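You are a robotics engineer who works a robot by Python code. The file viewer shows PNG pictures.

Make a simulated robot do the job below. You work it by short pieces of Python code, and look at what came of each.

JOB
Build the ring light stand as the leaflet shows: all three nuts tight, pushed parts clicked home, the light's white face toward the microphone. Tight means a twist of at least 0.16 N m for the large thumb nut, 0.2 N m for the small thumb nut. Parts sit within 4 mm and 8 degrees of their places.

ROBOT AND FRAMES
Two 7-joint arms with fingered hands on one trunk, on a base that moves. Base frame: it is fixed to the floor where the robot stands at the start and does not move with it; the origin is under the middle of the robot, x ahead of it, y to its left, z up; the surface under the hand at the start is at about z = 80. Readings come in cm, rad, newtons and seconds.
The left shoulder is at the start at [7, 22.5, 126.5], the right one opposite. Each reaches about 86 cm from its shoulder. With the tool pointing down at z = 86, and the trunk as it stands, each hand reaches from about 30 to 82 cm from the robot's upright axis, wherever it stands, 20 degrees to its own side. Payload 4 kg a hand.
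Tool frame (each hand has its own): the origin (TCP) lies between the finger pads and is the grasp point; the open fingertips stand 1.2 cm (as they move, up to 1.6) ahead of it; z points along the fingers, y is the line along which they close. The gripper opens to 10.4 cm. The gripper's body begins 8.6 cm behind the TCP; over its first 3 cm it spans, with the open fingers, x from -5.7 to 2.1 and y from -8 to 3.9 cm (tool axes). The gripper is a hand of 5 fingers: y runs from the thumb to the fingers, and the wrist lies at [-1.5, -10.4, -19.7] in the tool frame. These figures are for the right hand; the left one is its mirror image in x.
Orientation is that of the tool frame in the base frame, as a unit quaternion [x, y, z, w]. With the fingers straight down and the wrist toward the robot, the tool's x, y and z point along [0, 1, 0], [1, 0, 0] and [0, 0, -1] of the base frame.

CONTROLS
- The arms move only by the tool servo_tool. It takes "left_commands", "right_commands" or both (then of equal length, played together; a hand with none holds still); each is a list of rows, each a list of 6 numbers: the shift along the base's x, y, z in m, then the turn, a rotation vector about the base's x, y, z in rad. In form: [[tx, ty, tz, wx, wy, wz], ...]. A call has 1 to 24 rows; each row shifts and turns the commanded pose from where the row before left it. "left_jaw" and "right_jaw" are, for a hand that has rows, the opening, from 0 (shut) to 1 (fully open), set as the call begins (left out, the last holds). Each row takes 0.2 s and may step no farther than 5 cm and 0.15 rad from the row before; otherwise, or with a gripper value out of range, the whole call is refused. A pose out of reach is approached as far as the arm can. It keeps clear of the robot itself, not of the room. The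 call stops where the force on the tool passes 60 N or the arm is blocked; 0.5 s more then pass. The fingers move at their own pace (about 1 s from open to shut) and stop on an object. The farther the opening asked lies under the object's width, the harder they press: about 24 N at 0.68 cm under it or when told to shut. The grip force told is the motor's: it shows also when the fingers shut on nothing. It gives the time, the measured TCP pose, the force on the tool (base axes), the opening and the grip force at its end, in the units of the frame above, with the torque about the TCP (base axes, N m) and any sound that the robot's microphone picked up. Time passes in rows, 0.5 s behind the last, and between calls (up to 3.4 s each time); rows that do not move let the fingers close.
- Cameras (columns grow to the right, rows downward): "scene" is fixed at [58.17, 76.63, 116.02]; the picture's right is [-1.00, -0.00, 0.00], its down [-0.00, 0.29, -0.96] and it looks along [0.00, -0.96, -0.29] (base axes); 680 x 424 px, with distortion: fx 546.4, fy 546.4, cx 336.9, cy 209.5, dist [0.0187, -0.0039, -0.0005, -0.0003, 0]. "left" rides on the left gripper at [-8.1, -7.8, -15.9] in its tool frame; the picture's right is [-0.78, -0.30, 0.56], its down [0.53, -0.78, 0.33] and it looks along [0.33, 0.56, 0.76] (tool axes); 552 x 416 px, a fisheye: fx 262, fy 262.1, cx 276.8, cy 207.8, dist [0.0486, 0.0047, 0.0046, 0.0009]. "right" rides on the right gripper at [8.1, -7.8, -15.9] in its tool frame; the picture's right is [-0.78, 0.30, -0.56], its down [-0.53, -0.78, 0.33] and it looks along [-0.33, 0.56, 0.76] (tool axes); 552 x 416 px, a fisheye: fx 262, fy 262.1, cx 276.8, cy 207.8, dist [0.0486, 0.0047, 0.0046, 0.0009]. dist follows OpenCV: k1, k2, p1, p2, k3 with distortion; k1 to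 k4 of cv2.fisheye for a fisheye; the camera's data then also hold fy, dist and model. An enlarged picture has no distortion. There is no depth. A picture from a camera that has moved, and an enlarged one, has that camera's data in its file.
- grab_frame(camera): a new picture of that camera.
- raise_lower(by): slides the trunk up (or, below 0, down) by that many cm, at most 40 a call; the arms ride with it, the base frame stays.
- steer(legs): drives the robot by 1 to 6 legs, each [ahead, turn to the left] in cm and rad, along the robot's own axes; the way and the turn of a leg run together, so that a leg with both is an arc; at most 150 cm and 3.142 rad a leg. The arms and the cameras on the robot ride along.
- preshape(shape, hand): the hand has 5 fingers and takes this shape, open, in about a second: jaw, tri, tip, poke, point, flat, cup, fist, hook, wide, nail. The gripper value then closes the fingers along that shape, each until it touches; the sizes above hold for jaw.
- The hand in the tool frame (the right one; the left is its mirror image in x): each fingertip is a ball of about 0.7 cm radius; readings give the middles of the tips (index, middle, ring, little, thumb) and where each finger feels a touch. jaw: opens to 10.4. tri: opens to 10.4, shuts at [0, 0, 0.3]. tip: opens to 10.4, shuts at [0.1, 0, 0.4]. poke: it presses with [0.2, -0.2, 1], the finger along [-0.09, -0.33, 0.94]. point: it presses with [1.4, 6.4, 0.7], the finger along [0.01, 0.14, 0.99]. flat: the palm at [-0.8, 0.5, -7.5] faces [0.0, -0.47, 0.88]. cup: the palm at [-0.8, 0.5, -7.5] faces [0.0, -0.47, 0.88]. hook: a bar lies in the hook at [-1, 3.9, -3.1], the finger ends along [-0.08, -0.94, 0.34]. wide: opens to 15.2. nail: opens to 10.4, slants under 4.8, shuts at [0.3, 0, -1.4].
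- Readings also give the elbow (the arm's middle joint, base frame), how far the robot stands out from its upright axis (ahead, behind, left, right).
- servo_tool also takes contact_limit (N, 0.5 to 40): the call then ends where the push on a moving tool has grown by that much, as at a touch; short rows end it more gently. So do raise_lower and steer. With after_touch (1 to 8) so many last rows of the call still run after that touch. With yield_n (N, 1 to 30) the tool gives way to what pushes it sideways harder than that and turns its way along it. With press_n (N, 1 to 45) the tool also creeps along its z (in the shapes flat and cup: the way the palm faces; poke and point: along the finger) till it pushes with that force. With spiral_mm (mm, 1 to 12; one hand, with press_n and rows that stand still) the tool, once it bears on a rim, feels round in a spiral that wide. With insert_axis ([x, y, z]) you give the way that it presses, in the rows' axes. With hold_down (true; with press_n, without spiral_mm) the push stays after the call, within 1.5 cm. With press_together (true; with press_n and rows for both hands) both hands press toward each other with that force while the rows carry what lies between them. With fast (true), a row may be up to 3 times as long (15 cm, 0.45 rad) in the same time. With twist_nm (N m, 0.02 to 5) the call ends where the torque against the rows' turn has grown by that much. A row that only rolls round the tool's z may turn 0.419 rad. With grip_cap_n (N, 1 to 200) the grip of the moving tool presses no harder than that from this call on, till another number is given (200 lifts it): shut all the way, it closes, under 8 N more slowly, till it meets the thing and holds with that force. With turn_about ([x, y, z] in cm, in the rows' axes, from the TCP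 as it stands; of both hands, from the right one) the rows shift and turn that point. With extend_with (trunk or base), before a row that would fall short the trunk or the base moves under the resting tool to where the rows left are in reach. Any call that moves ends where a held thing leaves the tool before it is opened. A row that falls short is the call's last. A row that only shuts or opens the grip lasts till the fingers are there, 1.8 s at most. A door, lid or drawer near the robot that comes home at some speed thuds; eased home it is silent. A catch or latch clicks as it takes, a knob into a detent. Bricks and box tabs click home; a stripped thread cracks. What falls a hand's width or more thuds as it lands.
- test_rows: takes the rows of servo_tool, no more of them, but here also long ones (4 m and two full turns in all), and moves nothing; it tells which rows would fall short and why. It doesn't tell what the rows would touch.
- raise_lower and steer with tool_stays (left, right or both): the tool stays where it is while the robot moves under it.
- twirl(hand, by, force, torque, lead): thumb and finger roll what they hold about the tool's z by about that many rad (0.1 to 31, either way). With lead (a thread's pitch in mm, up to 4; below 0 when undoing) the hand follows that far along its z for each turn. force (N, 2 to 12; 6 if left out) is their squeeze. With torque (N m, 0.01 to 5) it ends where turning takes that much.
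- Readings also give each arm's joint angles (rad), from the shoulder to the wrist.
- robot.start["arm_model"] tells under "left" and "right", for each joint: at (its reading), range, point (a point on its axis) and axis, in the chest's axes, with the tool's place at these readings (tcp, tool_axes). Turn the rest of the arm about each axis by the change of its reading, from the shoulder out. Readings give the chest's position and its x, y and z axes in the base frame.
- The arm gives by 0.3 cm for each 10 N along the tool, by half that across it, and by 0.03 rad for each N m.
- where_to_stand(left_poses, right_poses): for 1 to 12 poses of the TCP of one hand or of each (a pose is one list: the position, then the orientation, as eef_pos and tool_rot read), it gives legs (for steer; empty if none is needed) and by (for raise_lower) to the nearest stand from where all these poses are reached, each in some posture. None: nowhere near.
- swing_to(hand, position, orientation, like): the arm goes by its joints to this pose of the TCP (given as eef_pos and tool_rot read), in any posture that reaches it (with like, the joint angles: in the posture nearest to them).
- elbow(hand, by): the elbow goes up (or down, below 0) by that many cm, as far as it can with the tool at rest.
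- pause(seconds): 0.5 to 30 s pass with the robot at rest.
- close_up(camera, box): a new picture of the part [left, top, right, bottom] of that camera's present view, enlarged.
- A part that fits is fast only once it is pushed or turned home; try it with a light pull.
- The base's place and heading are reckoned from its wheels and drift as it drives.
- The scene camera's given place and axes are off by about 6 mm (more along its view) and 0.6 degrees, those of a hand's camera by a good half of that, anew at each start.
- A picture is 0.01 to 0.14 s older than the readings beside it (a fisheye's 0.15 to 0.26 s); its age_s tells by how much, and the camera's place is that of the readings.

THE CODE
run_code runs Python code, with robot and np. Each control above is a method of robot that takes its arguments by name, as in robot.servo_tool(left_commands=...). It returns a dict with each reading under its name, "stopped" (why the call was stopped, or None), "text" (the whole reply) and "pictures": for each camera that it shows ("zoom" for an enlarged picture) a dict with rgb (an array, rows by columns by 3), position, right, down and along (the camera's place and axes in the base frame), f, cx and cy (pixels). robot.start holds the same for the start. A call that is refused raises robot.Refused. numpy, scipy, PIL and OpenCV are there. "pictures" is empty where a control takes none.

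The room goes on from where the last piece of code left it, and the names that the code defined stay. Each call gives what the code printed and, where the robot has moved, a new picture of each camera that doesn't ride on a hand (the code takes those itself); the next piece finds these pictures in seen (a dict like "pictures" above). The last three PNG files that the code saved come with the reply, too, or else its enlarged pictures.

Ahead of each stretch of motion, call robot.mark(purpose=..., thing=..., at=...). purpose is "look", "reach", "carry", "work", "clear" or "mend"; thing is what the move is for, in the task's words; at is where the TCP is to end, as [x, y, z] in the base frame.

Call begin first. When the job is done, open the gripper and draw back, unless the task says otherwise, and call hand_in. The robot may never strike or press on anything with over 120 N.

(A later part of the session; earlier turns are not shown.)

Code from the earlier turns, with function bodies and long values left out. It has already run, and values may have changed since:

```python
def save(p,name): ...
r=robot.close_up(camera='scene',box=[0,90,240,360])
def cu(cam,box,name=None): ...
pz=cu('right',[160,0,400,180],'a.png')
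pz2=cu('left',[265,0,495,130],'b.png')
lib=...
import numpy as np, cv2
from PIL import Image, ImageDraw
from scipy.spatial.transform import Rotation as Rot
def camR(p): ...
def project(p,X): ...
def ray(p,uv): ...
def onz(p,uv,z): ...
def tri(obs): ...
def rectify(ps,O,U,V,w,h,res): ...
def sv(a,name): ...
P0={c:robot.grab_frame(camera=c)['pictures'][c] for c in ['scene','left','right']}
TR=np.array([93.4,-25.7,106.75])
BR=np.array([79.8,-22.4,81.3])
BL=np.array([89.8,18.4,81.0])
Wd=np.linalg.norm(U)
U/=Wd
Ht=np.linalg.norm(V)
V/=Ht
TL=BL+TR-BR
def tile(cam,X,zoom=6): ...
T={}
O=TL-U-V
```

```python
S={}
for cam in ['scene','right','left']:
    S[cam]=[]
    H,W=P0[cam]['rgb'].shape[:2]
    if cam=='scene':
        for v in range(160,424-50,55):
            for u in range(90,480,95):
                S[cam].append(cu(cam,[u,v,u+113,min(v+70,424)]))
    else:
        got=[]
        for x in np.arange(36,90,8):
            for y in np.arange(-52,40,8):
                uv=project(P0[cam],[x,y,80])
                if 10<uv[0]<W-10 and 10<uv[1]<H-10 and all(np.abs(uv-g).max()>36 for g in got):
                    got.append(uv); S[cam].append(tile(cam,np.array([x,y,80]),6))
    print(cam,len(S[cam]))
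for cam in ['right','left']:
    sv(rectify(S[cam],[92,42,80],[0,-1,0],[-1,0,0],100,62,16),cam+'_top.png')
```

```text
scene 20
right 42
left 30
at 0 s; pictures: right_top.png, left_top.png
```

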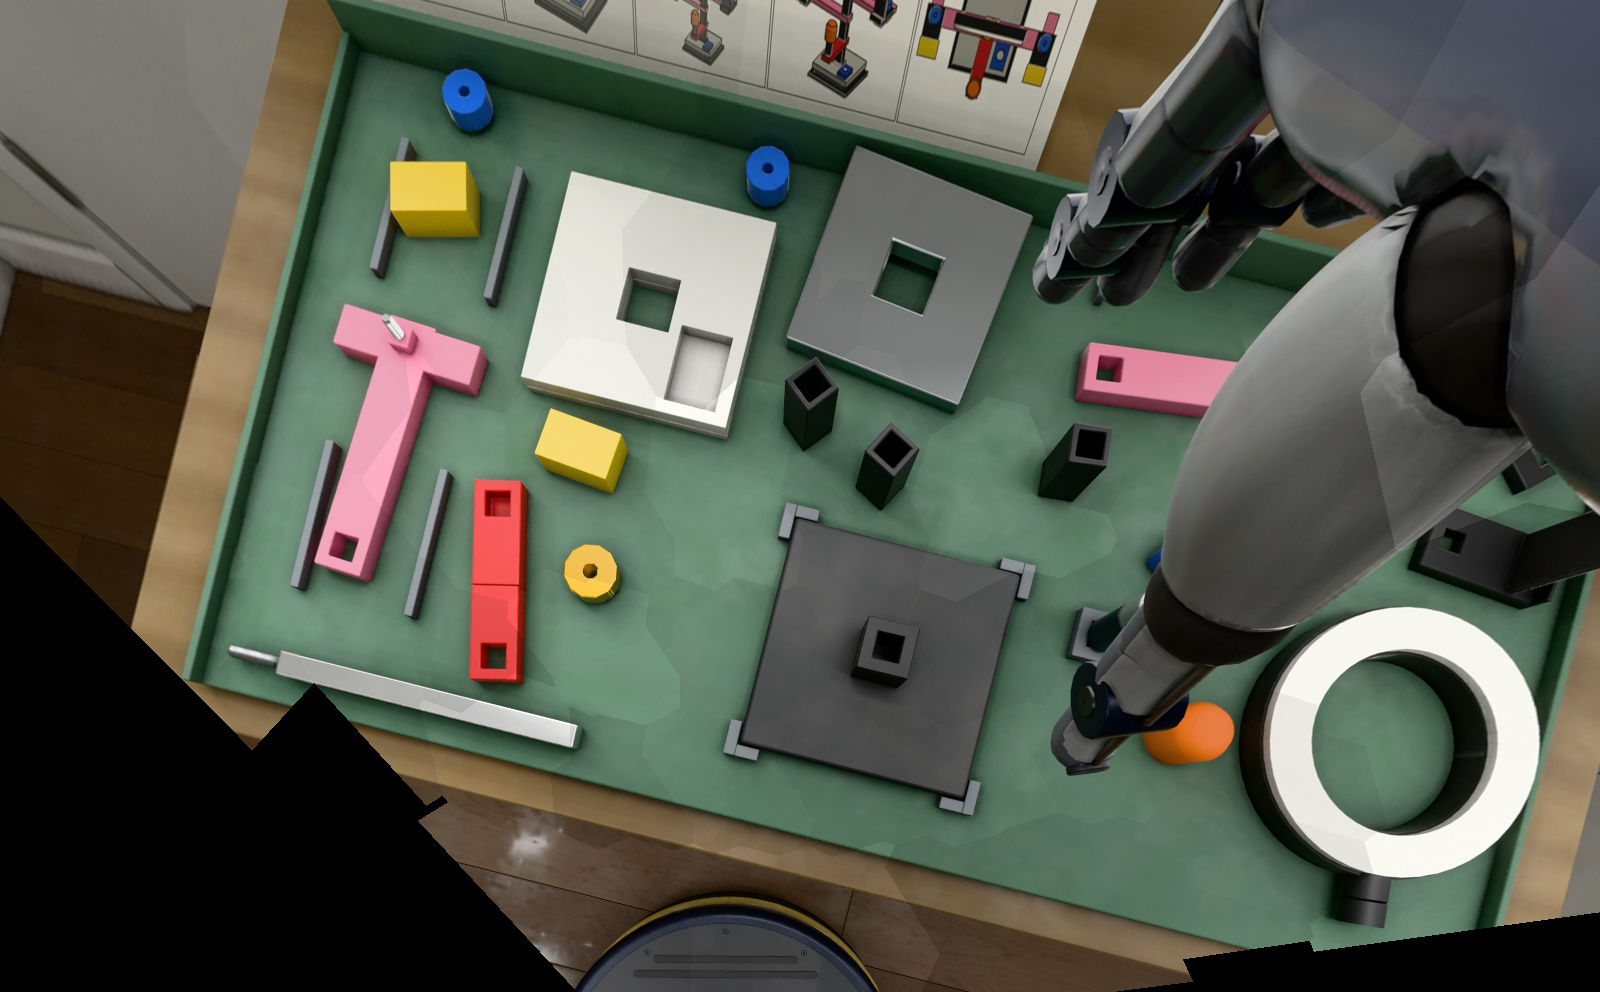

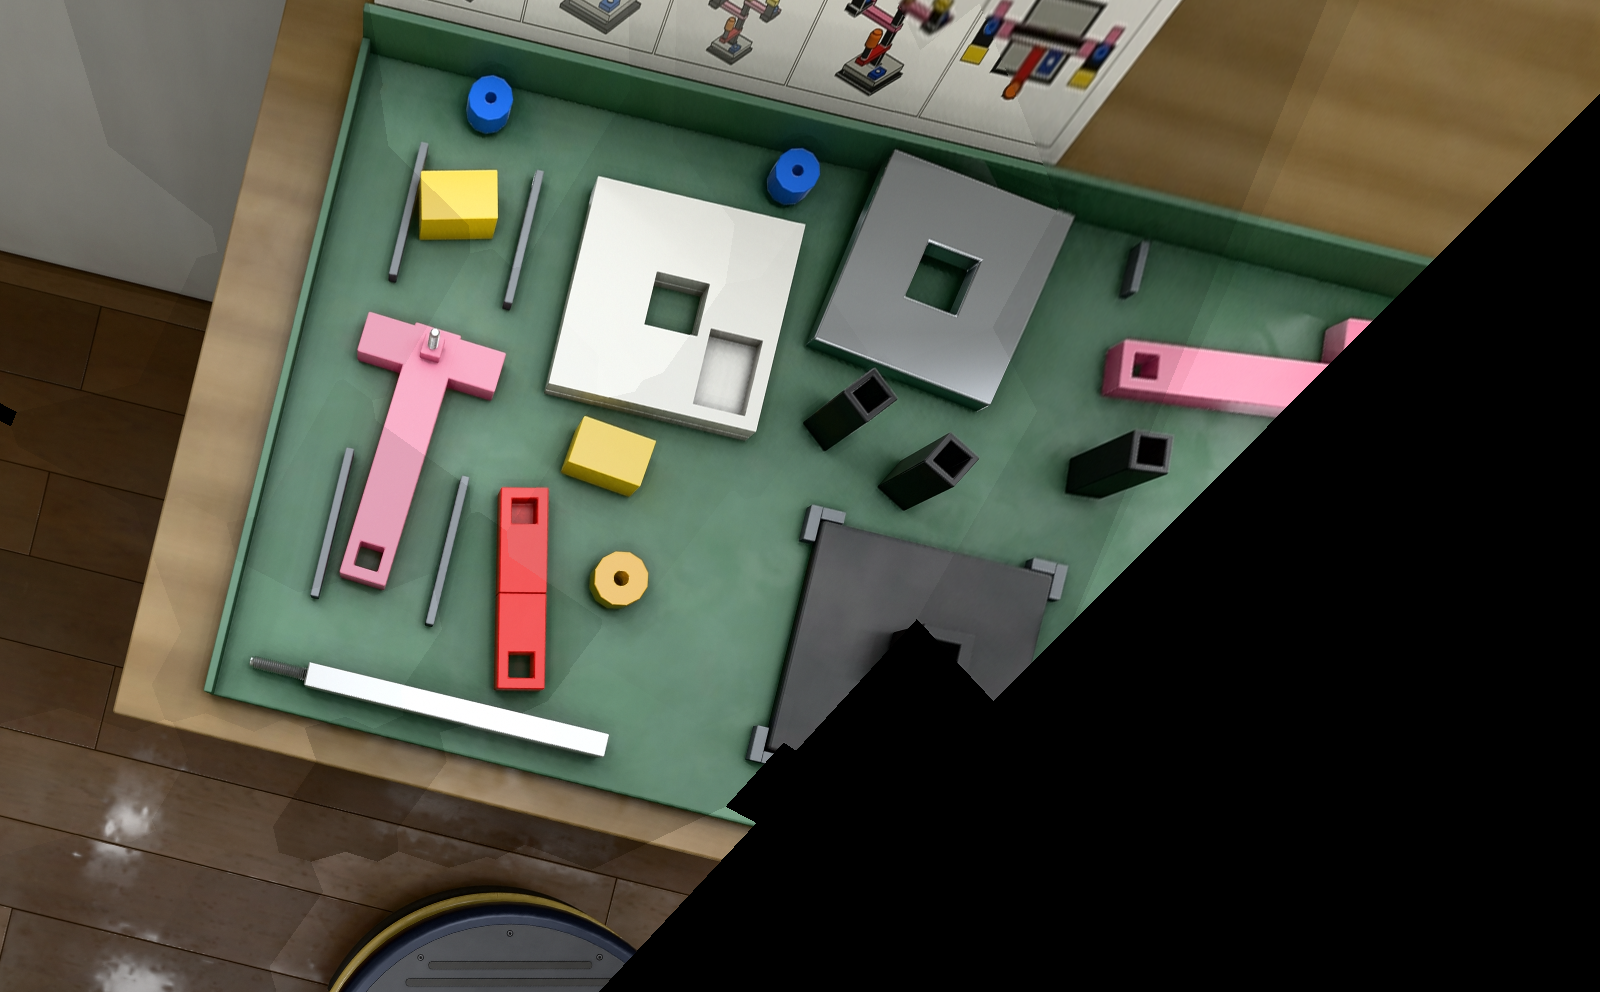

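```python
def virt(ps,base,box,scale):
    # pinhole-like mosaic in pixel coords of base picture
    l,t,r_,b=box
    us,vs=np.meshgrid(l+(np.arange(int((r_-l)*scale))+.5)/scale-.5,t+(np.arange(int((b-t)*scale))+.5)/scale-.5)
    d=ray(base,np.stack([us,vs],-1).reshape(-1,2)).reshape(us.shape+(3,))
    X=np.array(base['position'])+d*100
    out=np.zeros(us.shape+(3,),np.uint8); best=np.zeros(us.shape)
    for p in ps:
        uv=project(p,X).astype(np.float32); H,W=p['rgb'].shape[:2]
        m=np.minimum(np.minimum(uv[...,0],W-1-uv[...,0]),np.minimum(uv[...,1],H-1-uv[...,1]))
        im=cv2.remap(p['rgb'],uv[...,0],uv[...,1],cv2.INTER_CUBIC)
        k=m>best; out[k]=im[k]; best[k]=m[k]
    return out
sv(virt(S['scene'],P0['scene'],[205,160,475,290],6),'a.png')
sv(virt(S['scene'],P0['scene'],[130,255,450,395],5),'b.png')
```

```text
at 0 s; pictures: a.png, b.png
```

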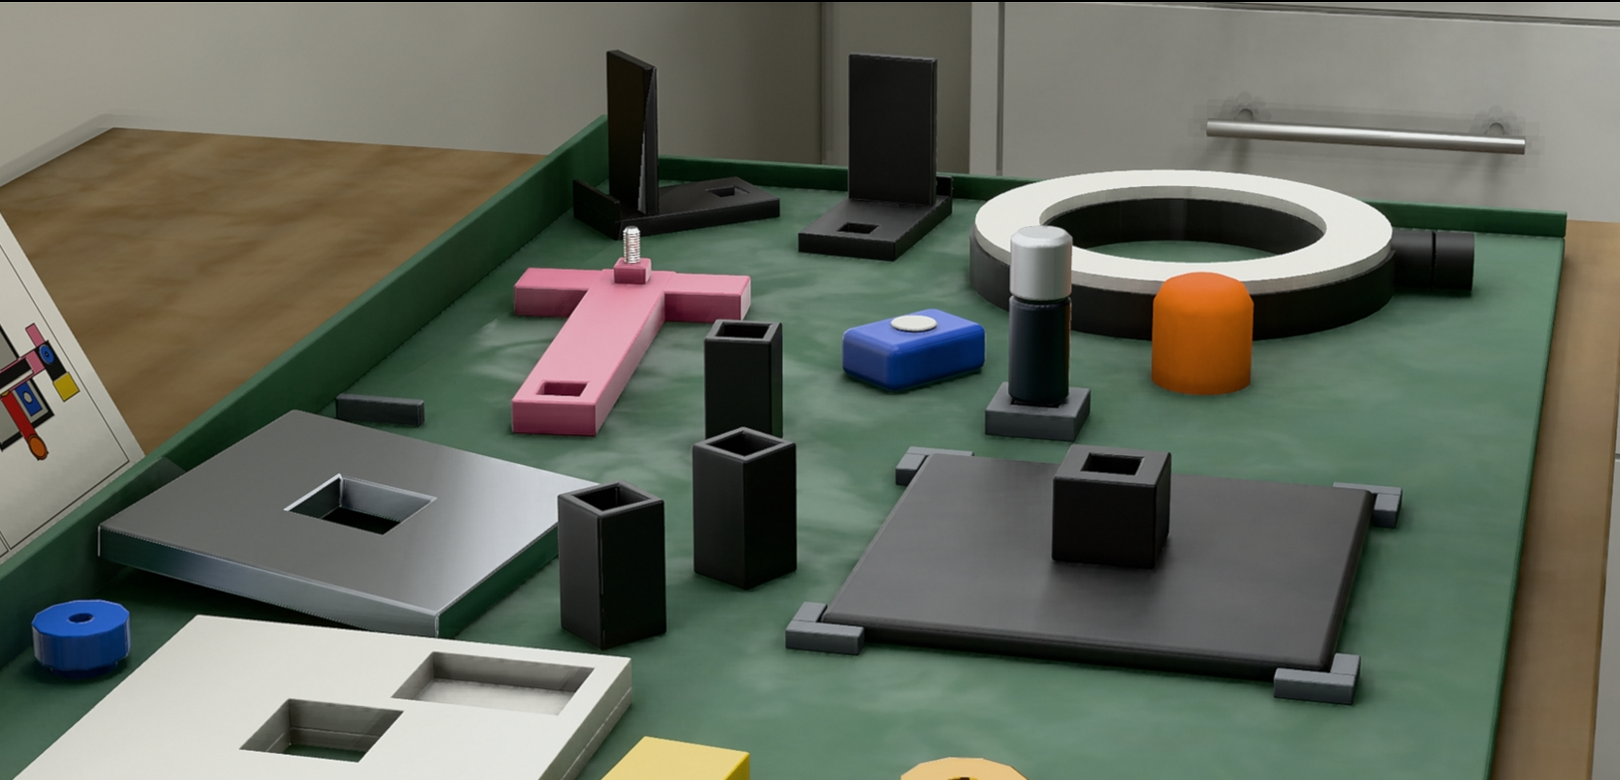

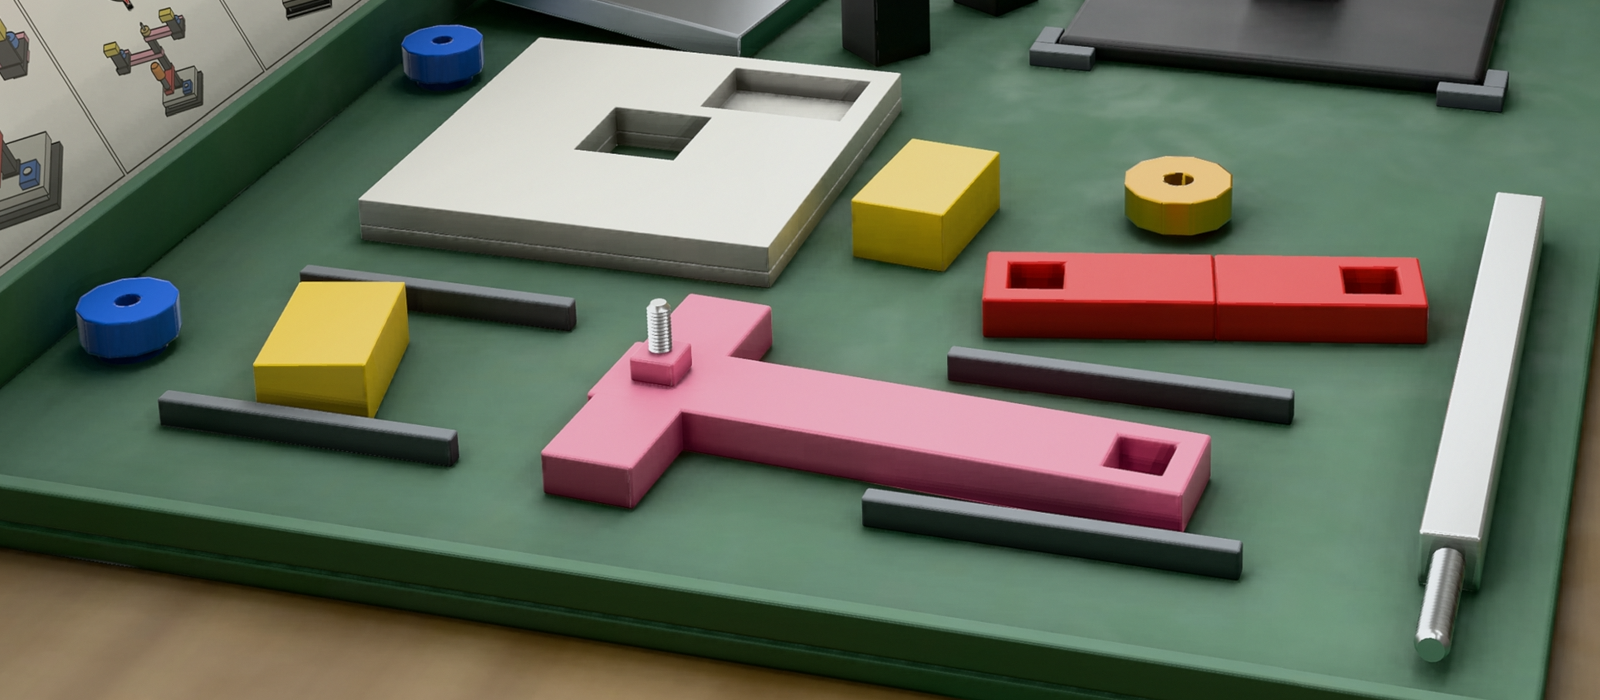

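```python
from scipy.optimize import least_squares
def Rray(uv,cam): # ortho pick -> pixel in P0
    X=np.array([92-uv[1]/16,42-uv[0]/16,80]); return project(P0[cam],X)
def Sa(uv): return np.array([205+uv[0]/6-.5,160+uv[1]/6-.5])
def Sb(uv): return np.array([130+uv[0]/5-.5,255+uv[1]/5-.5])
pts={
'w_bl':((572,172),(598,177),Sb((360,199))),
'w_br':((776,223),(805,225),Sb((541,38))),
'w_fr':((728,427),(756,431),Sb((900,73))),
'w_fl':((523,376),(547,384),Sb((769,248))),
'h_bl':((628,268),(657,271),Sb((576,150))),
'h_br':((680,279),(709,283),Sb((617,108))),
'h_fr':((669,331),(697,335),Sb((711,117))),
'h_fl':((617,319),(644,323),Sb((675,160))),
's_bl':((857,146),(896,150),Sa((100,527))),
's_br':((1032,214),(1074,215),Sa((295,410))),
's_fr':((958,403),(990,405),None),
's_fl':((789,337),(814,340),Sa((438,614))),
'r_bl':((475,480),(501,488),Sb((983,298))),
'r_br':((522,481),(548,488),Sb((989,253))),
'r_fr':((518,679),(545,687),Sb((1418,258))),
'r_fl':((471,678),(498,687),Sb((1427,305))),
'nutA':((464,91),(490,97),Sb((128,300))),
'nutB':((768,168),(798,170),Sb((442,40))),
'nutL':((590,570),(621,578),Sb((1178,178))),
'sp1':((811,378),(871,393),Sa((611,493))),
'sp2':((892,448),(953,459),Sa((744,440))),
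'sp3':((1090,444),(1153,452),Sa((743,328))),
'pkR':((1108,368),(1146,366),Sa((563,387))),
'pkL':((343,546),(369,556),Sb((1139,455))),
'studL':((387,319),(435,332),Sb((658,302))),
'boss':((888,646),None,Sa((1112,464))),
'b_bl':((797,518),(823,521),Sa((826,618))),
'b_br':((1021,569),(1053,571),Sa((928,455))),
'b_fr':((966,797),None,Sa((1373,491))),
'b_fl':((742,743),(768,749),Sa((1333,657))),
'pole_tip':((231,651),(252,661),Sb((1431,650))),
'pole_b1':((576,725),(608,735),Sb((1497,194))),
'pole_b2':((571,746),(603,756),Sb((1542,197))),
'y1a':((391,162),(421,172),Sb((254,365))),
'y1b':((466,162),(497,170),Sb((301,283))),
'y2a':((551,409),(585,416),Sb((852,203))),
'y2b':((624,436),(656,440),Sb((912,139))),
'holeH':((1452,540),None,Sa((859,229))),
}
OBS={}
for k,(a,b,c) in pts.items():
    o={}
    if a is not None:o['right']=Rray(a,'right')
    if b is not None:o['left']=Rray(b,'left')
    if c is not None:o['scene']=c
    OBS[k]=o
def adj(p,d):
    # d: 6-vector in camera axes (shift cm, rot rad)
    q=dict(p); R=camR(p)
    q['position']=np.array(p['position'])+d[:3]@R
    # orthonormalise
    u,s,vt=np.linalg.svd(R); R=u@vt
    R2=Rot.from_rotvec(d[3:]).as_matrix().T@R
    q['right'],q['down'],q['along']=R2
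    return q
cams=['scene','left','right']; keys=list(OBS)
X0=np.array([tri([(P0[c],uv) for c,uv in OBS[k].items()])[0] for k in keys])
sig={'scene':[.4,.4,.8]+[.007]*3,'left':[.22]*3+[.004]*3,'right':[.22]*3+[.004]*3}
def res(x):
    C={c:adj(P0[c],x[6*i:6*i+6]) for i,c in enumerate(cams)}
    X=x[18:].reshape(-1,3); r=[]
    for k,Xk in zip(keys,X):
        for c,uv in OBS[k].items(): r+=list((project(C[c],Xk)-uv)/0.35)
    for i,c in enumerate(cams): r+=list(x[6*i:6*i+6]/np.array(sig[c]))
    return np.array(r)
so=least_squares(res,np.r_[np.zeros(18),X0.ravel()],loss='soft_l1')
np.set_printoptions(precision=3,suppress=True,linewidth=160)
print(so.x[:18].reshape(3,6)); print(np.sqrt(np.mean(so.fun**2)))
CAL={c:so.x[6*i:6*i+6].copy() for i,c in enumerate(cams)}
PT=dict(zip(keys,so.x[18:].reshape(-1,3)))
for k in keys: print(k,PT[k].round(2),tri([(adj(P0[c],CAL[c]),uv) for c,uv in OBS[k].items()])[1])
```

```text
[[-0.078 -0.256 -1.039 -0.002 -0.014  0.002]
 [ 0.154  0.008  0.686 -0.    -0.001  0.006]
 [ 0.064  0.025 -0.271 -0.001  0.002 -0.006]]
0.5739753419438872
w_bl [79.07  5.63 82.03] [0.013, 0.028, 0.016]
w_br [76.12 -6.52 82.05] [0.007, 0.016, 0.01]
w_fr [64.03 -3.68 81.98] [0.033, 0.045, 0.029]
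w_fl [66.93  8.59 81.95] [0.081, 0.089, 0.036]
h_bl [73.42  2.25 82.04] [0.038, 0.05, 0.016]
h_br [72.7  -0.83 82.07] [0.023, 0.015, 0.035]
h_fr [69.67 -0.17 82.03] [0.014, 0.021, 0.012]
h_fl [70.36  2.94 82.03] [0.026, 0.048, 0.035]
s_bl [ 79.84 -11.25  82.9 ] [0.034, 0.046, 0.022]
s_br [ 75.85 -21.39  83.04] [0.012, 0.03, 0.04]
s_fr [ 65.52 -17.44  81.95] [0.031, 0.031]
s_fl [69.6  -7.31 81.74] [0.042, 0.092, 0.067]
r_bl [60.83 11.4  81.88] [0.011, 0.032, 0.043]
r_br [60.79  8.62 81.83] [0.003, 0.002, 0.003]
r_fr [48.95  8.84 81.8 ] [0.01, 0.046, 0.05]
r_fl [49.   11.63 81.83] [0.004, 0.008, 0.005]
nutA [83.67 12.   82.16] [0.019, 0.024, 0.021]
nutB [79.29 -6.05 82.17] [0.007, 0.024, 0.028]
nutL [55.37  4.44 82.15] [0.011, 0.02, 0.016]
sp1 [64.83 -8.45 84.98] [0.076, 0.035, 0.045]
sp2 [ 61.17 -12.96  84.92] [0.036, 0.033, 0.047]
sp3 [ 61.48 -23.94  84.92] [0.068, 0.052, 0.076]
pkR [ 67.65 -26.41  82.1 ] [0.045, 0.026, 0.04]
pkL [56.84 19.26 81.84] [0.011, 0.018, 0.01]
studL [68.9  15.48 83.91] [0.053, 0.031, 0.026]
boss [ 50.43 -12.9   84.19] [0.025, 0.025]
b_bl [58.84 -7.86 81.44] [0.015, 0.023, 0.038]
b_br [ 55.77 -21.46  81.5 ] [0.075, 0.058, 0.133]
b_fr [ 41.97 -18.19  81.41] [0.035, 0.035]
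b_fl [45.18 -4.56 81.63] [0.063, 0.102, 0.083]
pole_tip [50.69 26.32 81.32] [0.028, 0.026, 0.013]
pole_b1 [46.18  5.26 82.05] [0.04, 0.064, 0.043]
pole_b2 [44.93  5.54 82.09] [0.027, 0.048, 0.039]
y1a [79.08 16.1  82.49] [0.031, 0.027, 0.012]
y1b [79.11 11.69 82.5 ] [0.014, 0.014, 0.028]
y2a [64.75  6.66 82.43] [0.045, 0.06, 0.028]
y2b [63.27  2.43 82.45] [0.09, 0.074, 0.036]
holeH [ 57.68 -47.55  81.66] [0.026, 0.026]
at 0 s; pictures: none, as the robot has not moved
```

```python
lib2='''
AM=robot.start['arm_model']
def fk(h,q):
    m=AM[h]; R=np.eye(3); t=np.zeros(3); pts=[]
    for i in range(7):
        a=np.array(m['axis'][i]);a=a/np.linalg.norm(a); p=np.array(m['point'][i])
        pts.append(R@p+t)
        Ri=Rot.from_rotvec(a*(q[i]-m['at'][i])).as_matrix()
        t=t+R@(p-Ri@p); R=R@Ri
    return R@np.array(m['tcp'])+t, R@np.array(m['tool_axes']).T, pts
def ik_all(h,p,R,n=12,seed=0):
    rg=np.array(AM[h]['range']); rs=np.random.RandomState(seed); out=[]
    def f(q):
        a,b,_=fk(h,q); mid=(q-rg.mean(1))/(rg[:,1]-rg[:,0])*2
        return np.r_[(a-p),30*Rot.from_matrix(b@R.T).as_rotvec(),0.15*mid**3]
    for i in range(n):
        q0=np.clip(np.array(AM[h]['at'])+(rs.randn(7)*0.6 if i else 0),rg[:,0]+.02,rg[:,1]-.02)
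        s=least_squares(f,q0,bounds=(rg[:,0],rg[:,1]),max_nfev=60)
        e=np.linalg.norm(s.fun[:6]); mg=np.minimum(s.x-rg[:,0],rg[:,1]-s.x).min()
        out.append((round(e,2),round(mg,2),s.x.round(2),fk(h,s.x)[2][3].round(0)))
        if e<0.05 and i>=0: break
    return sorted(out,key=lambda o:o[0])[0]
def Rz(a): return Rot.from_euler('z',a,degrees=True).as_matrix()
def Rx(a): return Rot.from_euler('x',a,degrees=True).as_matrix()
def Ry(a): return Rot.from_euler('y',a,degrees=True).as_matrix()
RD=np.array([[0,1,0],[1,0,0],[0,0,-1.]])
def down(yaw): return Rz(yaw)@RD
'''
open('/workdir/lib2.py','w').write(lib2); exec(lib2)
poses=[('left','nutA',[78.7,31.1,82],down(0)),('left','nutB',[78.5,12.5,82],down(0)),
('left','steel',[73.8,3,82],down(-98)),('right','steel',[73.8,3,82],down(82)),('right','steel0',[73.8,3,82],down(-8)),
('left','steelput',[52,-1,82],down(-90)),('right','steelput',[52,-1,82],down(90)),
('right','holder2',[78,-35,85],down(0)),('right','holder1',[67,-35,85],down(70)),
('right','pole',[42,24,81.4],down(0)),('right','poleput',[52,-1,92],Rx(90)@down(0)),('right','poleput2',[52,-1,92],Rz(-90)@Rx(90)@down(0)),
('right','top',[52,-1,108],down(0)),('left','top',[52,-1,108],down(0)),('left','red',[45,-1,108],down(-90)),('left','redlow',[45,-1,89],down(-90)),
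('left','redpick',[51,22,81.4],down(103)),('right','redpick',[51,22,81.4],down(103)),('right','redpick',[51,22,81.4],down(-77)),
('right','ring',[61,-31,82],down(13)),('right','ringput',[52,-1,120],Ry(-90)@down(0)),('right','holderL',[47,12,104],down(0)),('right','holderL',[47,12,104],down(90))]
for fw,cz in [(6,126.5),(6,134)]:
  print(fw,cz)
  for h,n,p,R in poses: print(h,n,*ik_all(h,np.array(p)-[fw,0,cz],R,5))
```

```text
6 126.5
left nutA 0.0 0.67 [ 0.87  0.38 -0.62  0.71  0.64 -0.78  0.1 ] [ 32.  34. -19.]
left nutB 0.0 0.56 [ 0.94  0.16 -0.97  0.75  0.46 -0.85  0.63] [ 34.  26. -18.]
left steel 4.01 0.09 [ 1.18 -0.08 -1.29  0.13  1.9  -1.17 -1.74] [ 37.  18. -12.]
right steel 2.72 0.09 [ 1.14 -0.17 -1.03  0.13  1.6  -0.99 -1.44] [ 37. -15. -12.]
right steel0 0.01 0.27 [ 0.95 -0.13 -1.09  0.69  0.2  -1.03  1.08] [ 34. -16. -18.]
left steelput 0.0 0.82 [ 0.77  0.42 -1.21  1.52  1.27 -0.99 -0.73] [ 29.  34. -22.]
right steelput 0.0 0.84 [ 0.69  0.44 -1.07  1.54  1.23 -1.07 -0.79] [ 27. -35. -23.]
right holder2 0.0 0.78 [ 0.81  0.39 -0.35  0.81  0.54 -0.92 -0.04] [ 31. -34. -20.]
right holder1 0.0 0.73 [ 0.88  0.67 -0.77  0.78  1.63 -1.27 -1.43] [ 29. -42. -16.]
right pole 0.0 0.02 [ 0.54 -0.38 -1.48  1.21 -0.14 -1.58  1.48] [ 22.  -8. -26.]
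right poleput 0.0 0.62 [-0.09  0.22 -0.28  1.67  1.83 -0.64 -0.09] [  6. -29. -32.]
right poleput2 0.0 0.24 [-0.   -0.17 -0.92  1.38  1.47  1.58  0.06] [  8. -15. -32.]
right top 0.01 0.32 [ 1.58  0.4  -1.54  2.12  0.95 -1.68  1.67] [ 38. -33.   0.]
left top 0.0 0.44 [ 1.85  0.31 -1.8   2.07  1.1  -1.46  1.83] [38. 31.  9.]
left red 0.0 0.44 [ 1.29  0.57 -1.22  2.08  1.54 -1.21 -0.13] [35. 39. -7.]
left redlow 0.0 0.6 [ 0.76  0.53 -1.18  1.92  1.15 -1.11 -0.42] [ 28.  38. -21.]
left redpick 0.0 0.05 [ 0.21 -0.23 -0.09  1.59 -0.88 -1.95  1.68] [ 16.  15. -31.]
right redpick 0.0 0.19 [ 0.95 -0.21 -1.41  0.85  1.44 -0.93 -0.94] [ 33. -14. -18.]
right redpick 8.55 0.0 [ 0.94 -0.4  -1.57  0.93  0.67 -1.84  2.67] [ 31.  -8. -17.]
right ring 0.0 0.85 [ 0.19  0.45 -0.08  1.62  0.56 -1.12 -0.15] [ 14. -37. -29.]
right ringput 0.0 0.31 [ 0.32  0.26 -1.09  2.2  -1.61 -1.07  1.28] [ 18. -29. -30.]
right holderL 0.0 0.32 [ 1.77 -0.08 -1.8   1.89  1.09 -1.54  2.03] [ 39. -18.   6.]
right holderL 0.01 0.62 [ 1.17  0.21 -1.22  1.8   1.3  -1.25 -0.11] [ 37. -28. -12.]
6 134
left nutA 0.63 0.09 [ 0.98  0.16 -0.11  0.13  0.41 -0.47 -0.32] [ 35.  28. -17.]
left nutB 0.26 0.1 [ 0.98 -0.1  -0.5   0.13  0.16 -0.48  0.36] [ 35.  18. -17.]
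left steel 6.57 0.09 [ 1.07 -0.08 -1.32  0.13  1.94 -1.04 -1.82] [ 36.  18. -15.]
right steel 5.4 0.09 [ 1.04 -0.17 -1.07  0.13  1.65 -0.86 -1.53] [ 35. -15. -16.]
right steel0 0.75 0.03 [ 0.94 -0.37 -0.56  0.13 -0.34 -0.65  1.04] [ 33. -10. -17.]
left steelput 0.0 0.73 [ 0.66  0.33 -1.17  1.3   1.26 -0.92 -0.92] [ 27.  32. -25.]
right steelput 0.0 0.77 [ 0.64  0.37 -1.13  1.32  1.27 -0.93 -0.96] [ 26. -33. -25.]
right holder2 0.0 0.37 [ 0.9   0.31 -0.45  0.41  0.7  -0.63 -0.2 ] [ 33. -32. -18.]
right holder1 0.01 0.3 [ 0.91  0.45 -0.52  0.34  1.41 -1.26 -1.74] [ 32. -36. -17.]
right pole 0.24 0.0 [ 0.51 -0.4  -1.57  0.97 -0.14 -1.37  1.6 ] [ 22.  -8. -26.]
right poleput 0.0 0.51 [-0.07  0.11 -0.2   1.37  1.96 -0.79 -0.41] [  7. -26. -33.]
right poleput2 0.0 0.2 [ 0.06 -0.2  -0.93  1.05  1.5   1.61  0.32] [ 10. -14. -32.]
right top 0.01 0.13 [ 0.97  0.33 -1.19  2.1   0.44 -1.88  1.32] [ 34. -31. -17.]
left top 0.0 0.46 [ 1.57  0.31 -1.78  2.05  0.84 -1.53  1.82] [39. 31. -0.]
left red 0.0 0.46 [ 1.15  0.59 -1.31  2.06  1.39 -1.11 -0.19] [ 33.  39. -11.]
left redlow 0.0 0.76 [ 0.55  0.46 -1.08  1.76  1.05 -1.08 -0.62] [ 24.  36. -25.]
left redpick 0.0 0.17 [ 0.2  -0.14 -0.17  1.37 -0.7  -1.84  1.9 ] [ 15.  18. -32.]
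right redpick 0.01 0.02 [ 0.85 -0.39 -1.35  0.41  1.52 -0.86 -1.3 ] [ 30.  -8. -19.]
right redpick 9.94 0.0 [ 0.8  -0.4  -1.57  0.81  0.53 -1.7   2.64] [ 28.  -8. -21.]
right ring 0.0 0.95 [ 0.21  0.55 -0.32  1.4   0.63 -0.82 -0.06] [ 15. -39. -27.]
right ringput 0.0 0.48 [ 0.25  0.32 -1.15  2.04 -1.8  -1.15  1.55] [ 16. -31. -31.]
right holderL 0.0 0.13 [ 1.06 -0.03 -1.49  1.85  0.43 -1.88  1.62] [ 36. -20. -16.]
right holderL 0.0 0.63 [ 1.03  0.23 -1.28  1.75  1.19 -1.16 -0.2 ] [ 35. -28. -16.]
at 0 s; pictures: none, as the robot has not moved
```

```python
def A(p,cam): return adj(p,CAL[cam])
def look(cam,X,zoom=6):
    p=robot.grab_frame(camera=cam)['pictures'][cam]
    uv=project(adj(p,CAL[cam]),X); H,W=p['rgb'].shape[:2]
    w=W/zoom/2;h=H/zoom/2
    if cam!='scene': h=w
    u=np.clip(uv[0],w,W-w); v=np.clip(uv[1],h,H-h)
    z=cu(cam,[round(u-w),round(v-h),round(u+w),round(v+h)]); z['cam']=cam
    return z
def mont(ims,name,cols=None,scale=1):
    ims=[i['rgb'] if isinstance(i,dict) else i for i in ims]
    if scale!=1: ims=[cv2.resize(i,None,fx=scale,fy=scale,interpolation=cv2.INTER_CUBIC) for i in ims]
    cols=cols or len(ims); H=max(i.shape[0] for i in ims); W=max(i.shape[1] for i in ims)
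    rows=-(-len(ims)//cols); out=np.zeros((rows*H,cols*W,3),np.uint8)
    for k,i in enumerate(ims): out[k//cols*H:k//cols*H+i.shape[0],k%cols*W:k%cols*W+i.shape[1]]=i
    sv(out,name)
def gam(a,g=0.55): return (255*(a/255.)**g).astype(np.uint8)
ims=[look('scene',[76,-14,82]),look('right',[76,-16,82],5),look('left',[76,-16,82],6),look('left',[76,-26,82],6)]
mont([gam(i['rgb'],.7) for i in ims],'a.png',2,1.2)
```

```text
at 0 s; pictures: a.png
```

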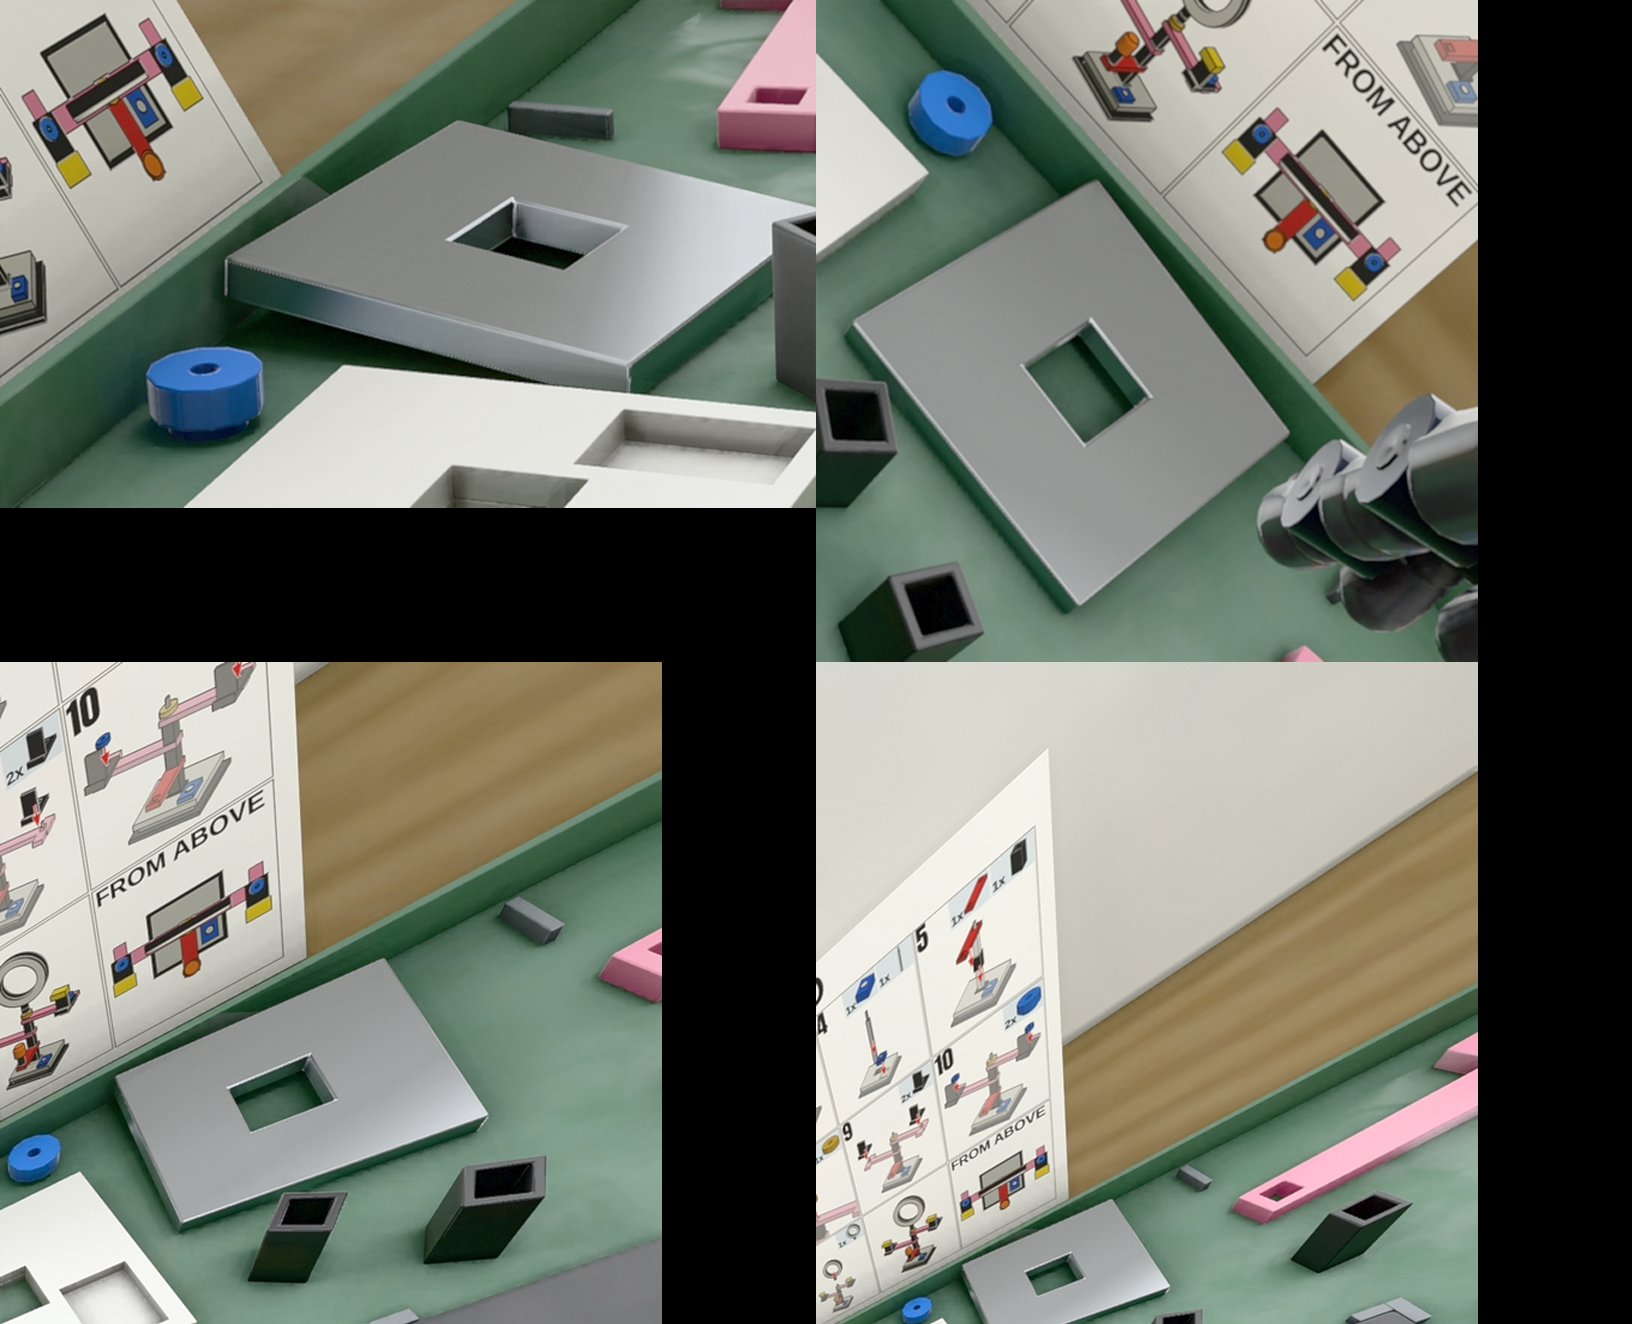

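```python
def frame(z,y):
    z=np.array(z,float);z/=np.linalg.norm(z); y=np.array(y,float); y-=z*(y@z); y/=np.linalg.norm(y); return np.c_[np.cross(y,z),y,z]
poses=[('left','steel',[73.8,3,80.8],Rz(-8)@Ry(-6)@down(-90)),('right','steel',[73.8,3,80.8],Rz(-8)@Ry(-6)@down(90)),
('left','white',[69.4,17.5,80],down(0)),('left','white90',[69.4,17.5,80],down(-90)),('left','whiteput',[52,-1,82],down(0)),
('left','pole',[43,25,81.4],down(0)),('left','poleput',[52,-1,94],frame([1,0,0],[0,-1,0])),('left','poleput2',[52,-1,94],frame([0,-1,0],[-1,0,0])),
('right','pole',[43,25,81.4],down(0)),('right','poleput',[52,-1,92],Rx(90)@down(0)),
('right','top',[52,-1,108],down(0)),('right','top45',[52,-1,108],down(45)),('left','red',[45,-1,108],down(-90)),('left','red2',[45,-1,108],down(90)),('left','red2low',[45,-1,89],down(90)),('right','red',[45,-1,108],down(90)),
('left','redpick',[51,22,81.4],down(103)),('left','redpick2',[51,22,81.4],down(-77)),('right','redpick',[51,22,81.4],down(103)),('right','red3',[45,-1,108],down(-90)),
('right','ringput',[52,-1,120],Ry(-90)@down(0)),('right','mic',[43,-1,97],down(0)),('right','mic',[43,-1,97],down(90))]
for fw,cz in [(8.4,118),(8.4,130)]:
  print(fw,cz)
  for h,n,p,R in poses: print(h,n,*ik_all(h,np.array(p)-[fw,1,cz],R,5))
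```

```text
8.4 118
left steel 0.0 0.48 [ 1.16  0.08 -1.08  0.56  1.61 -1.22 -1.49] [ 38.  23. -12.]
right steel 0.0 0.51 [ 1.12  0.11 -1.15  0.78  1.48 -1.01 -1.03] [ 37. -24. -14.]
left white 0.0 0.74 [ 0.66  0.5  -0.79  1.6   0.37 -1.26  0.74] [ 26.  37. -23.]
left white90 0.0 0.72 [ 1.03  0.49 -1.05  0.96  1.67 -1.28 -1.32] [ 33.  36. -15.]
left whiteput 0.0 0.37 [ 1.09  0.3  -1.65  1.98  0.42 -1.64  1.68] [ 35.  30. -15.]
left pole 0.0 0.02 [ 0.02  1.17 -0.72  2.49  0.19 -1.25  1.21] [  9.  52. -14.]
left poleput 0.0 0.27 [ 0.16  0.49 -1.07  2.24 -0.77 -0.63 -0.5 ] [ 13.  37. -29.]
left poleput2 0.0 0.02 [ 0.95  0.54 -1.28  1.35  2.66 -1.44  2.98] [ 31.  38. -17.]
right pole 0.0 0.01 [ 0.82 -0.39 -1.59  1.43  0.19 -1.81  1.63] [ 29.  -8. -20.]
right poleput 0.0 0.51 [-0.12  0.41 -0.34  2.    1.6  -0.49  0.35] [  5. -35. -31.]
right top 0.0 0.35 [ 2.1   0.42 -1.74  2.16  1.36 -1.45  1.76] [ 34. -34.  15.]
right top45 0.0 0.36 [ 1.48  0.59 -1.13  2.15  1.28 -1.46  0.73] [ 35. -39.  -2.]
left red 0.0 0.42 [ 1.61  0.56 -1.28  2.09  1.76 -1.18 -0.01] [36. 38.  2.]
left red2 0.0 0.01 [ 2.4  -0.18 -2.02  1.67  2.36 -1.71  3.  ] [29. 15. 23.]
left red2low 2.1 0.0 [ 2.15 -0.4  -2.36  1.67  2.3  -1.29  3.  ] [33.  8. 15.]
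right red 0.0 0.37 [ 1.5   0.66 -1.15  2.15  1.78 -1.27 -0.07] [ 34. -41.  -1.]
left redpick 0.71 0.0 [ 0.19 -0.4  -0.05  1.84 -1.15 -2.01  1.4 ] [ 15.  10. -29.]
left redpick2 0.0 0.58 [ 0.44  1.   -0.71  1.93  1.46 -1.09 -0.77] [ 16.  50. -16.]
right redpick 0.0 0.33 [ 1.07 -0.08 -1.44  1.23  1.4  -1.01 -0.63] [ 36. -18. -15.]
right red3 0.0 0.02 [ 2.44 -0.08 -2.06  1.8   2.35 -1.66  2.98] [ 29. -18.  24.]
right ringput 0.0 0.11 [ 0.44  0.17 -1.07  2.41 -1.36 -1.11  0.91] [ 22. -26. -29.]
right mic 0.0 0.07 [ 1.94  0.24 -1.89  2.45  1.1  -1.54  2.25] [ 38. -29.  11.]
right mic 0.01 0.25 [ 1.13  0.67 -1.14  2.26  1.44 -1.25 -0.08] [ 32. -42. -11.]
8.4 130
left steel 2.38 0.09 [ 1.08 -0.1  -1.16  0.13  1.78 -1.05 -1.85] [ 36.  17. -15.]
right steel 0.92 0.09 [ 1.05 -0.17 -1.03  0.13  1.6  -0.87 -1.56] [ 36. -15. -15.]
left white 0.0 0.79 [ 0.54  0.39 -0.8   1.31  0.23 -0.96  0.72] [ 24.  34. -26.]
left white90 0.0 0.39 [ 0.93  0.23 -0.84  0.43  1.51 -1.23 -1.71] [ 34.  28. -18.]
left whiteput 0.0 0.59 [ 0.34  0.19 -1.09  1.72 -0.19 -1.41  1.12] [ 19.  27. -31.]
left pole 0.0 0.35 [-0.    1.03 -0.93  2.16 -0.09 -1.02  1.31] [  8.  50. -18.]
left poleput 0.0 0.63 [ 0.11  0.49 -1.15  1.88 -1.44 -0.52  0.19] [ 11.  36. -30.]
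left poleput2 0.0 0.22 [ 0.76  0.35 -1.16  0.96  2.44 -1.63  2.78] [ 29.  32. -22.]
right pole 0.0 0.01 [ 0.44 -0.39 -1.46  1.13 -0.24 -1.5   1.49] [ 20.  -8. -27.]
right poleput 0.0 0.58 [-0.16  0.18 -0.21  1.6   1.9  -0.72 -0.25] [  4. -28. -32.]
right top 0.0 0.31 [ 1.58  0.42 -1.67  2.21  0.9  -1.64  1.79] [ 38. -34.   0.]
right top45 0.0 0.31 [ 0.89  0.49 -0.92  2.2   0.85 -1.57  0.52] [ 31. -37. -18.]
left red 0.0 0.37 [ 1.25  0.57 -1.31  2.14  1.42 -1.14 -0.06] [35. 39. -9.]
left red2 0.0 0.0 [ 2.34 -0.39 -2.27  1.72  2.39 -1.36  3.  ] [29.  9. 20.]
left red2low 4.54 0.0 [ 1.07 -0.09 -1.72  1.35  1.1  -2.01  3.  ] [ 36.  18. -16.]
right red 0.01 0.32 [ 1.01  0.62 -1.03  2.19  1.4  -1.34 -0.17] [ 31. -40. -14.]
left redpick 0.0 0.09 [ 0.12 -0.21 -0.15  1.57 -0.82 -1.92  1.78] [ 13.  15. -32.]
left redpick2 0.0 0.85 [ 0.33  0.86 -0.78  1.66  1.4  -0.94 -1.01] [ 16.  46. -21.]
right redpick 0.0 0.23 [ 0.86 -0.17 -1.41  0.9   1.36 -0.9  -0.93] [ 32. -15. -21.]
right red3 0.0 0.0 [ 2.37 -0.31 -2.31  1.84  2.36 -1.29  3.  ] [ 30. -11.  21.]
right ringput 0.0 0.31 [ 0.21  0.32 -1.12  2.2  -1.75 -1.1   1.4 ] [ 15. -31. -31.]
right mic 0.0 0.18 [-0.09 -0.07 -0.78  2.33 -0.55 -1.77  0.49] [  5. -19. -33.]
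right mic 0.0 0.35 [ 0.6   0.59 -0.96  2.17  1.11 -1.31 -0.36] [ 24. -39. -23.]
at 0 s; pictures: none, as the robot has not moved
```

```python
TH=-13.4
def T2B(p): return Rz(TH)@np.array(p,float)
def pose(p,R): return [float(v) for v in np.r_[p,Rot.from_matrix(R).as_quat()]]
L=[pose(T2B(p),Rz(TH)@R) for p,R in [([78.7,31.1,82],down(0)),([78.5,12.5,82],down(0)),([73.8,3,80.8],Rz(-8)@Ry(-6)@down(-90)),([43,25,81.4],down(0)),([52,-1,94],frame([1,0,0],[0,-1,0])),([51,22,81.4],down(103)),([45,-1,108],down(-90))]]
Rr=[pose(T2B(p),Rz(TH)@R) for p,R in [([78,-35,85],down(0)),([52,-1,120],Ry(-90)@down(0)),([52,-1,108],down(20))]]
for l in [L,L[:3],L[3:],[L[5]]]:
    r=robot.where_to_stand(left_poses=l,right_poses=Rr); print(r if r is None else r.get('text'))
# the same relative poses, as if the robot stood at the planned place
for fw in [4,6,8.4]:
  for dz in [0,8]:
    r=robot.where_to_stand(left_poses=[pose(np.array([51-fw,21,81.4-dz]),down(103))]); print(fw,dz,r.get('text'))
```

```text
legs: [[0.0, -1.107], [16.77, 0.0], [0.0, 0.845]]
by: -10.0
legs: [[0.0, -1.107], [16.77, 0.0], [0.0, 0.845]]
by: -20.0
legs: [[0.0, -1.107], [16.77, 0.0], [0.0, 1.107]]
by: 0.0
legs: [[0.0, -1.107], [16.77, 0.0], [0.0, 1.107]]
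by: 0.0
4 0 legs: []
by: 0.0
4 8 legs: []
by: -10.0
6 0 legs: []
by: 0.0
6 8 legs: []
by: -10.0
8.4 0 legs: []
by: 0.0
8.4 8 legs: []
by: 0.0
at 0 s; pictures: scene
```

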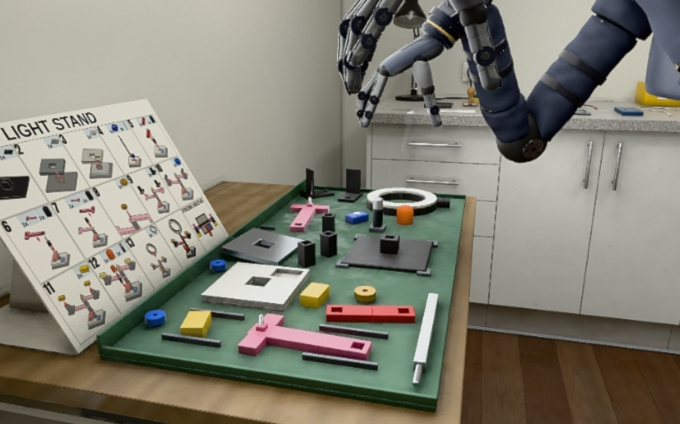

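```python
lib3='''
from scipy.spatial.transform import Slerp
RW=Rz(TH)   # working frame W (square to the tray) -> base
def toW(p):
    q=dict(p)
    for k in ['position','right','down','along']: q[k]=RW.T@np.array(p[k],float)
    return q
ST={}; LOG=[]
def upd(r,show=True):
    LOG.append({k:v for k,v in r.items() if k!='pictures'})
    for h in ['left','right']:
        if h+'_eef_pos' in r:
            ST[h]=dict(p=RW.T@np.array(r[h+'_eef_pos']),R=RW.T@Rot.from_quat(r[h+'_tool_rot']).as_matrix(),F=RW.T@np.array(r[h+'_wrist_force']),M=RW.T@np.array(r[h+'_moment']),
              w=r[h+'_gripper_width'],g=r[h+'_grasp_force'],tips=np.array(r[h+'_fingertips']),q=np.array(r[h+'_joint angles']),el=RW.T@np.array(r[h+'_elbow']))
    ST['r']=r
    return r
KNOWN=['eef_pos','tool_rot','wrist_force','moment','gripper_width','grasp_force','shape','fingertips','joint angles','elbow']
def rep(h=None,tips=False):
    r=ST['r']
    for hh in ([h] if h else ['left','right']):
        s=ST[hh]; e=Rot.from_matrix(s['R']@RD.T).as_euler('ZYX',degrees=True)
        print(hh,'p',s['p'].round(2),'ypr',e.round(1),'F',s['F'].round(1),'M',s['M'].round(2),'w',s['w'],'g',s['g'],'q',s['q'].round(2),'el',s['el'].round(0))
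        if tips: print('  tips',s['tips'].tolist())
    skip=[a+'_'+k+':' for a in ['left','right'] for k in KNOWN]+['trunk travel','robot x','stands out','chest axes']
    print('  ',' | '.join(l for l in r['text'].split('\\n') if not any(l.startswith(k) for k in skip)))
def mark(purpose,thing,at): robot.mark(purpose=purpose,thing=thing,at=[float(v) for v in (RW@np.array(at,float)).round(1)])
def path(p0,R0,wps,blend=3.0):
    P=[np.array(p0,float)];Rs=[R0]
    for p,R in wps:
        P.append(P[-1] if p is None else np.array(p,float)); Rs.append(Rs[-1] if R is None else R)
    ang=[np.linalg.norm(Rot.from_matrix(Rs[i+1]@Rs[i].T).as_rotvec()) for i in range(len(wps))]
    d=[max(np.linalg.norm(P[i+1]-P[i]),ang[i]*32,1e-4) for i in range(len(wps))]
    s=np.r_[0,np.cumsum(d)]; sl=Slerp(s,Rot.from_matrix(np.array(Rs))); P=np.array(P)
    def lin(t): return np.array([np.interp(t,s,P[:,k]) for k in range(3)])
    def f(t):
        t=min(max(t,0),s[-1]); p=lin(t)
        for i in range(1,len(s)-1):
            b=min(blend,d[i-1]*.45,d[i]*.45)
            if abs(t-s[i])<b:
                u=(t-s[i]+b)/(2*b); p=(1-u)**2*lin(s[i]-b)+2*u*(1-u)*P[i]+u*u*lin(s[i]+b)
        return p,sl(t).as_matrix()
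    return f,s[-1]
def prof(L,v,n=None):
    def w(n):
        i=np.arange(n)+1.; return np.minimum(1,np.minimum(i/2.5,(n+1-i)/3.5))
    if n is None:
        n=1
        while L*w(n).max()/w(n).sum()>v or (n<3 and L>0.6): n+=1
    return np.cumsum(w(n))/w(n).sum()*L
def mkrows(h,wps,v=4.5,n=None,blend=3.0):
    f,L=path(ST[h]['p'],ST[h]['R'],wps,blend); p,R=f(0); rows=[]
    for t in prof(L,v,n):
        p2,R2=f(t); rows.append([float(x) for x in np.r_[RW@(p2-p)/100,RW@Rot.from_matrix(R2@R.T).as_rotvec()]]); p,R=p2,R2
    return rows
def plan(left=None,right=None,v=4.5,blend=3.0):
    W={h:w for h,w in [('left',left),('right',right)] if w}
    n=max(len(mkrows(h,w,v,None,blend)) for h,w in W.items())
    return {h:mkrows(h,w,v,n,blend) for h,w in W.items()},n
def test(left=None,right=None,v=4.5,blend=3.0):
    rows,n=plan(left,right,v,blend)
    if n>24: rows={h:mkrows(h,w,v,24,blend) for h,w in [('left',left),('right',right)] if w}
    r=robot.test_rows(**{h+'_commands':x for h,x in rows.items()}); print(n,'rows:',r['text']); return r
def go(left=None,right=None,v=4.5,blend=3.0,lj=None,rj=None,quiet=False,**kw):
    rows,n=plan(left,right,v,blend); k=-(-n//24); m=-(-n//k)
    for i in range(0,n,m):
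        a={h+'_commands':x[i:i+m] for h,x in rows.items()}
        if lj is not None and left: a['left_jaw']=float(lj)
        if rj is not None and right: a['right_jaw']=float(rj)
        r=upd(robot.servo_tool(**a,**kw))
        if r['stopped']: break
    if not quiet: rep(None if len(rows)==2 else list(rows)[0])
    return r
def raw(h,rows,jaw=None,quiet=False,tips=False,**kw):
    rr=[[float(x) for x in np.r_[RW@np.array(q[:3],float)/100,RW@np.array(q[3:] if len(q)>3 else [0,0,0],float)]] for q in rows]
    a={h+'_commands':rr}
    if jaw is not None: a[h+'_jaw']=float(jaw)
    for k in ['insert_axis','turn_about']:
        if k in kw: kw[k]=[float(x) for x in RW@np.array(kw[k],float)]
    r=upd(robot.servo_tool(**a,**kw))
    if not quiet: rep(h,tips)
    return r
def snap(cam):
    p=toW(robot.grab_frame(camera=cam)['pictures'][cam]); p['cam']=cam; return p
def C(p): return adj(p,CAL[p['cam']])
def look(cam,X,zoom=6,base=None):
    p=base or snap(cam)
    uv=project(C(p),X); H,W=p['rgb'].shape[:2]
    w=W/zoom/2;h=H/zoom/2
    if cam!='scene': h=w
    u=np.clip(uv[0],w,W-w); v=np.clip(uv[1],h,H-h)
    z=toW(cu(cam,[round(u-w),round(v-h),round(u+w),round(v+h)])); z['cam']=cam
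    return z
'''
open('/workdir/lib3.py','w').write(lib3); exec(lib3)
S0={c:[dict(toW(p),cam=c) for p in S[c]] for c in S}
upd(robot.start)
mark('reach','steel weight plate',[57,-14,104])
upd(robot.steer(legs=[[0,-0.234],[8.2,0]])); rep(); print(ST['r']['robot x, y, heading'])
```

```text
left p [ 59.14  28.39 113.44] ypr [ 0.2 -0.1 -0.1] F [-0.8  1.1  0.3] M [-0.02 -0.    0.  ] w 10.4 g 0.0 q [ 0.76  0.65 -0.19  2.1   0.73 -1.98  0.5 ] el [ 35.  42. 108.]
right p [ 56.97 -13.81 104.06] ypr [0.3 0.  0. ] F [-0.1  0.3  0.1] M [-0.05 -0.04  0.  ] w 10.34 g 0.1 q [ 0.5   0.18 -0.36  2.21  0.13 -2.01  0.44] el [ 32. -27.  99.]
   t: 2.5 | chest position: [7.81, -1.78, 126.43]
[8.22, -1.74, -0.232]
at 2 s; pictures: scene
```

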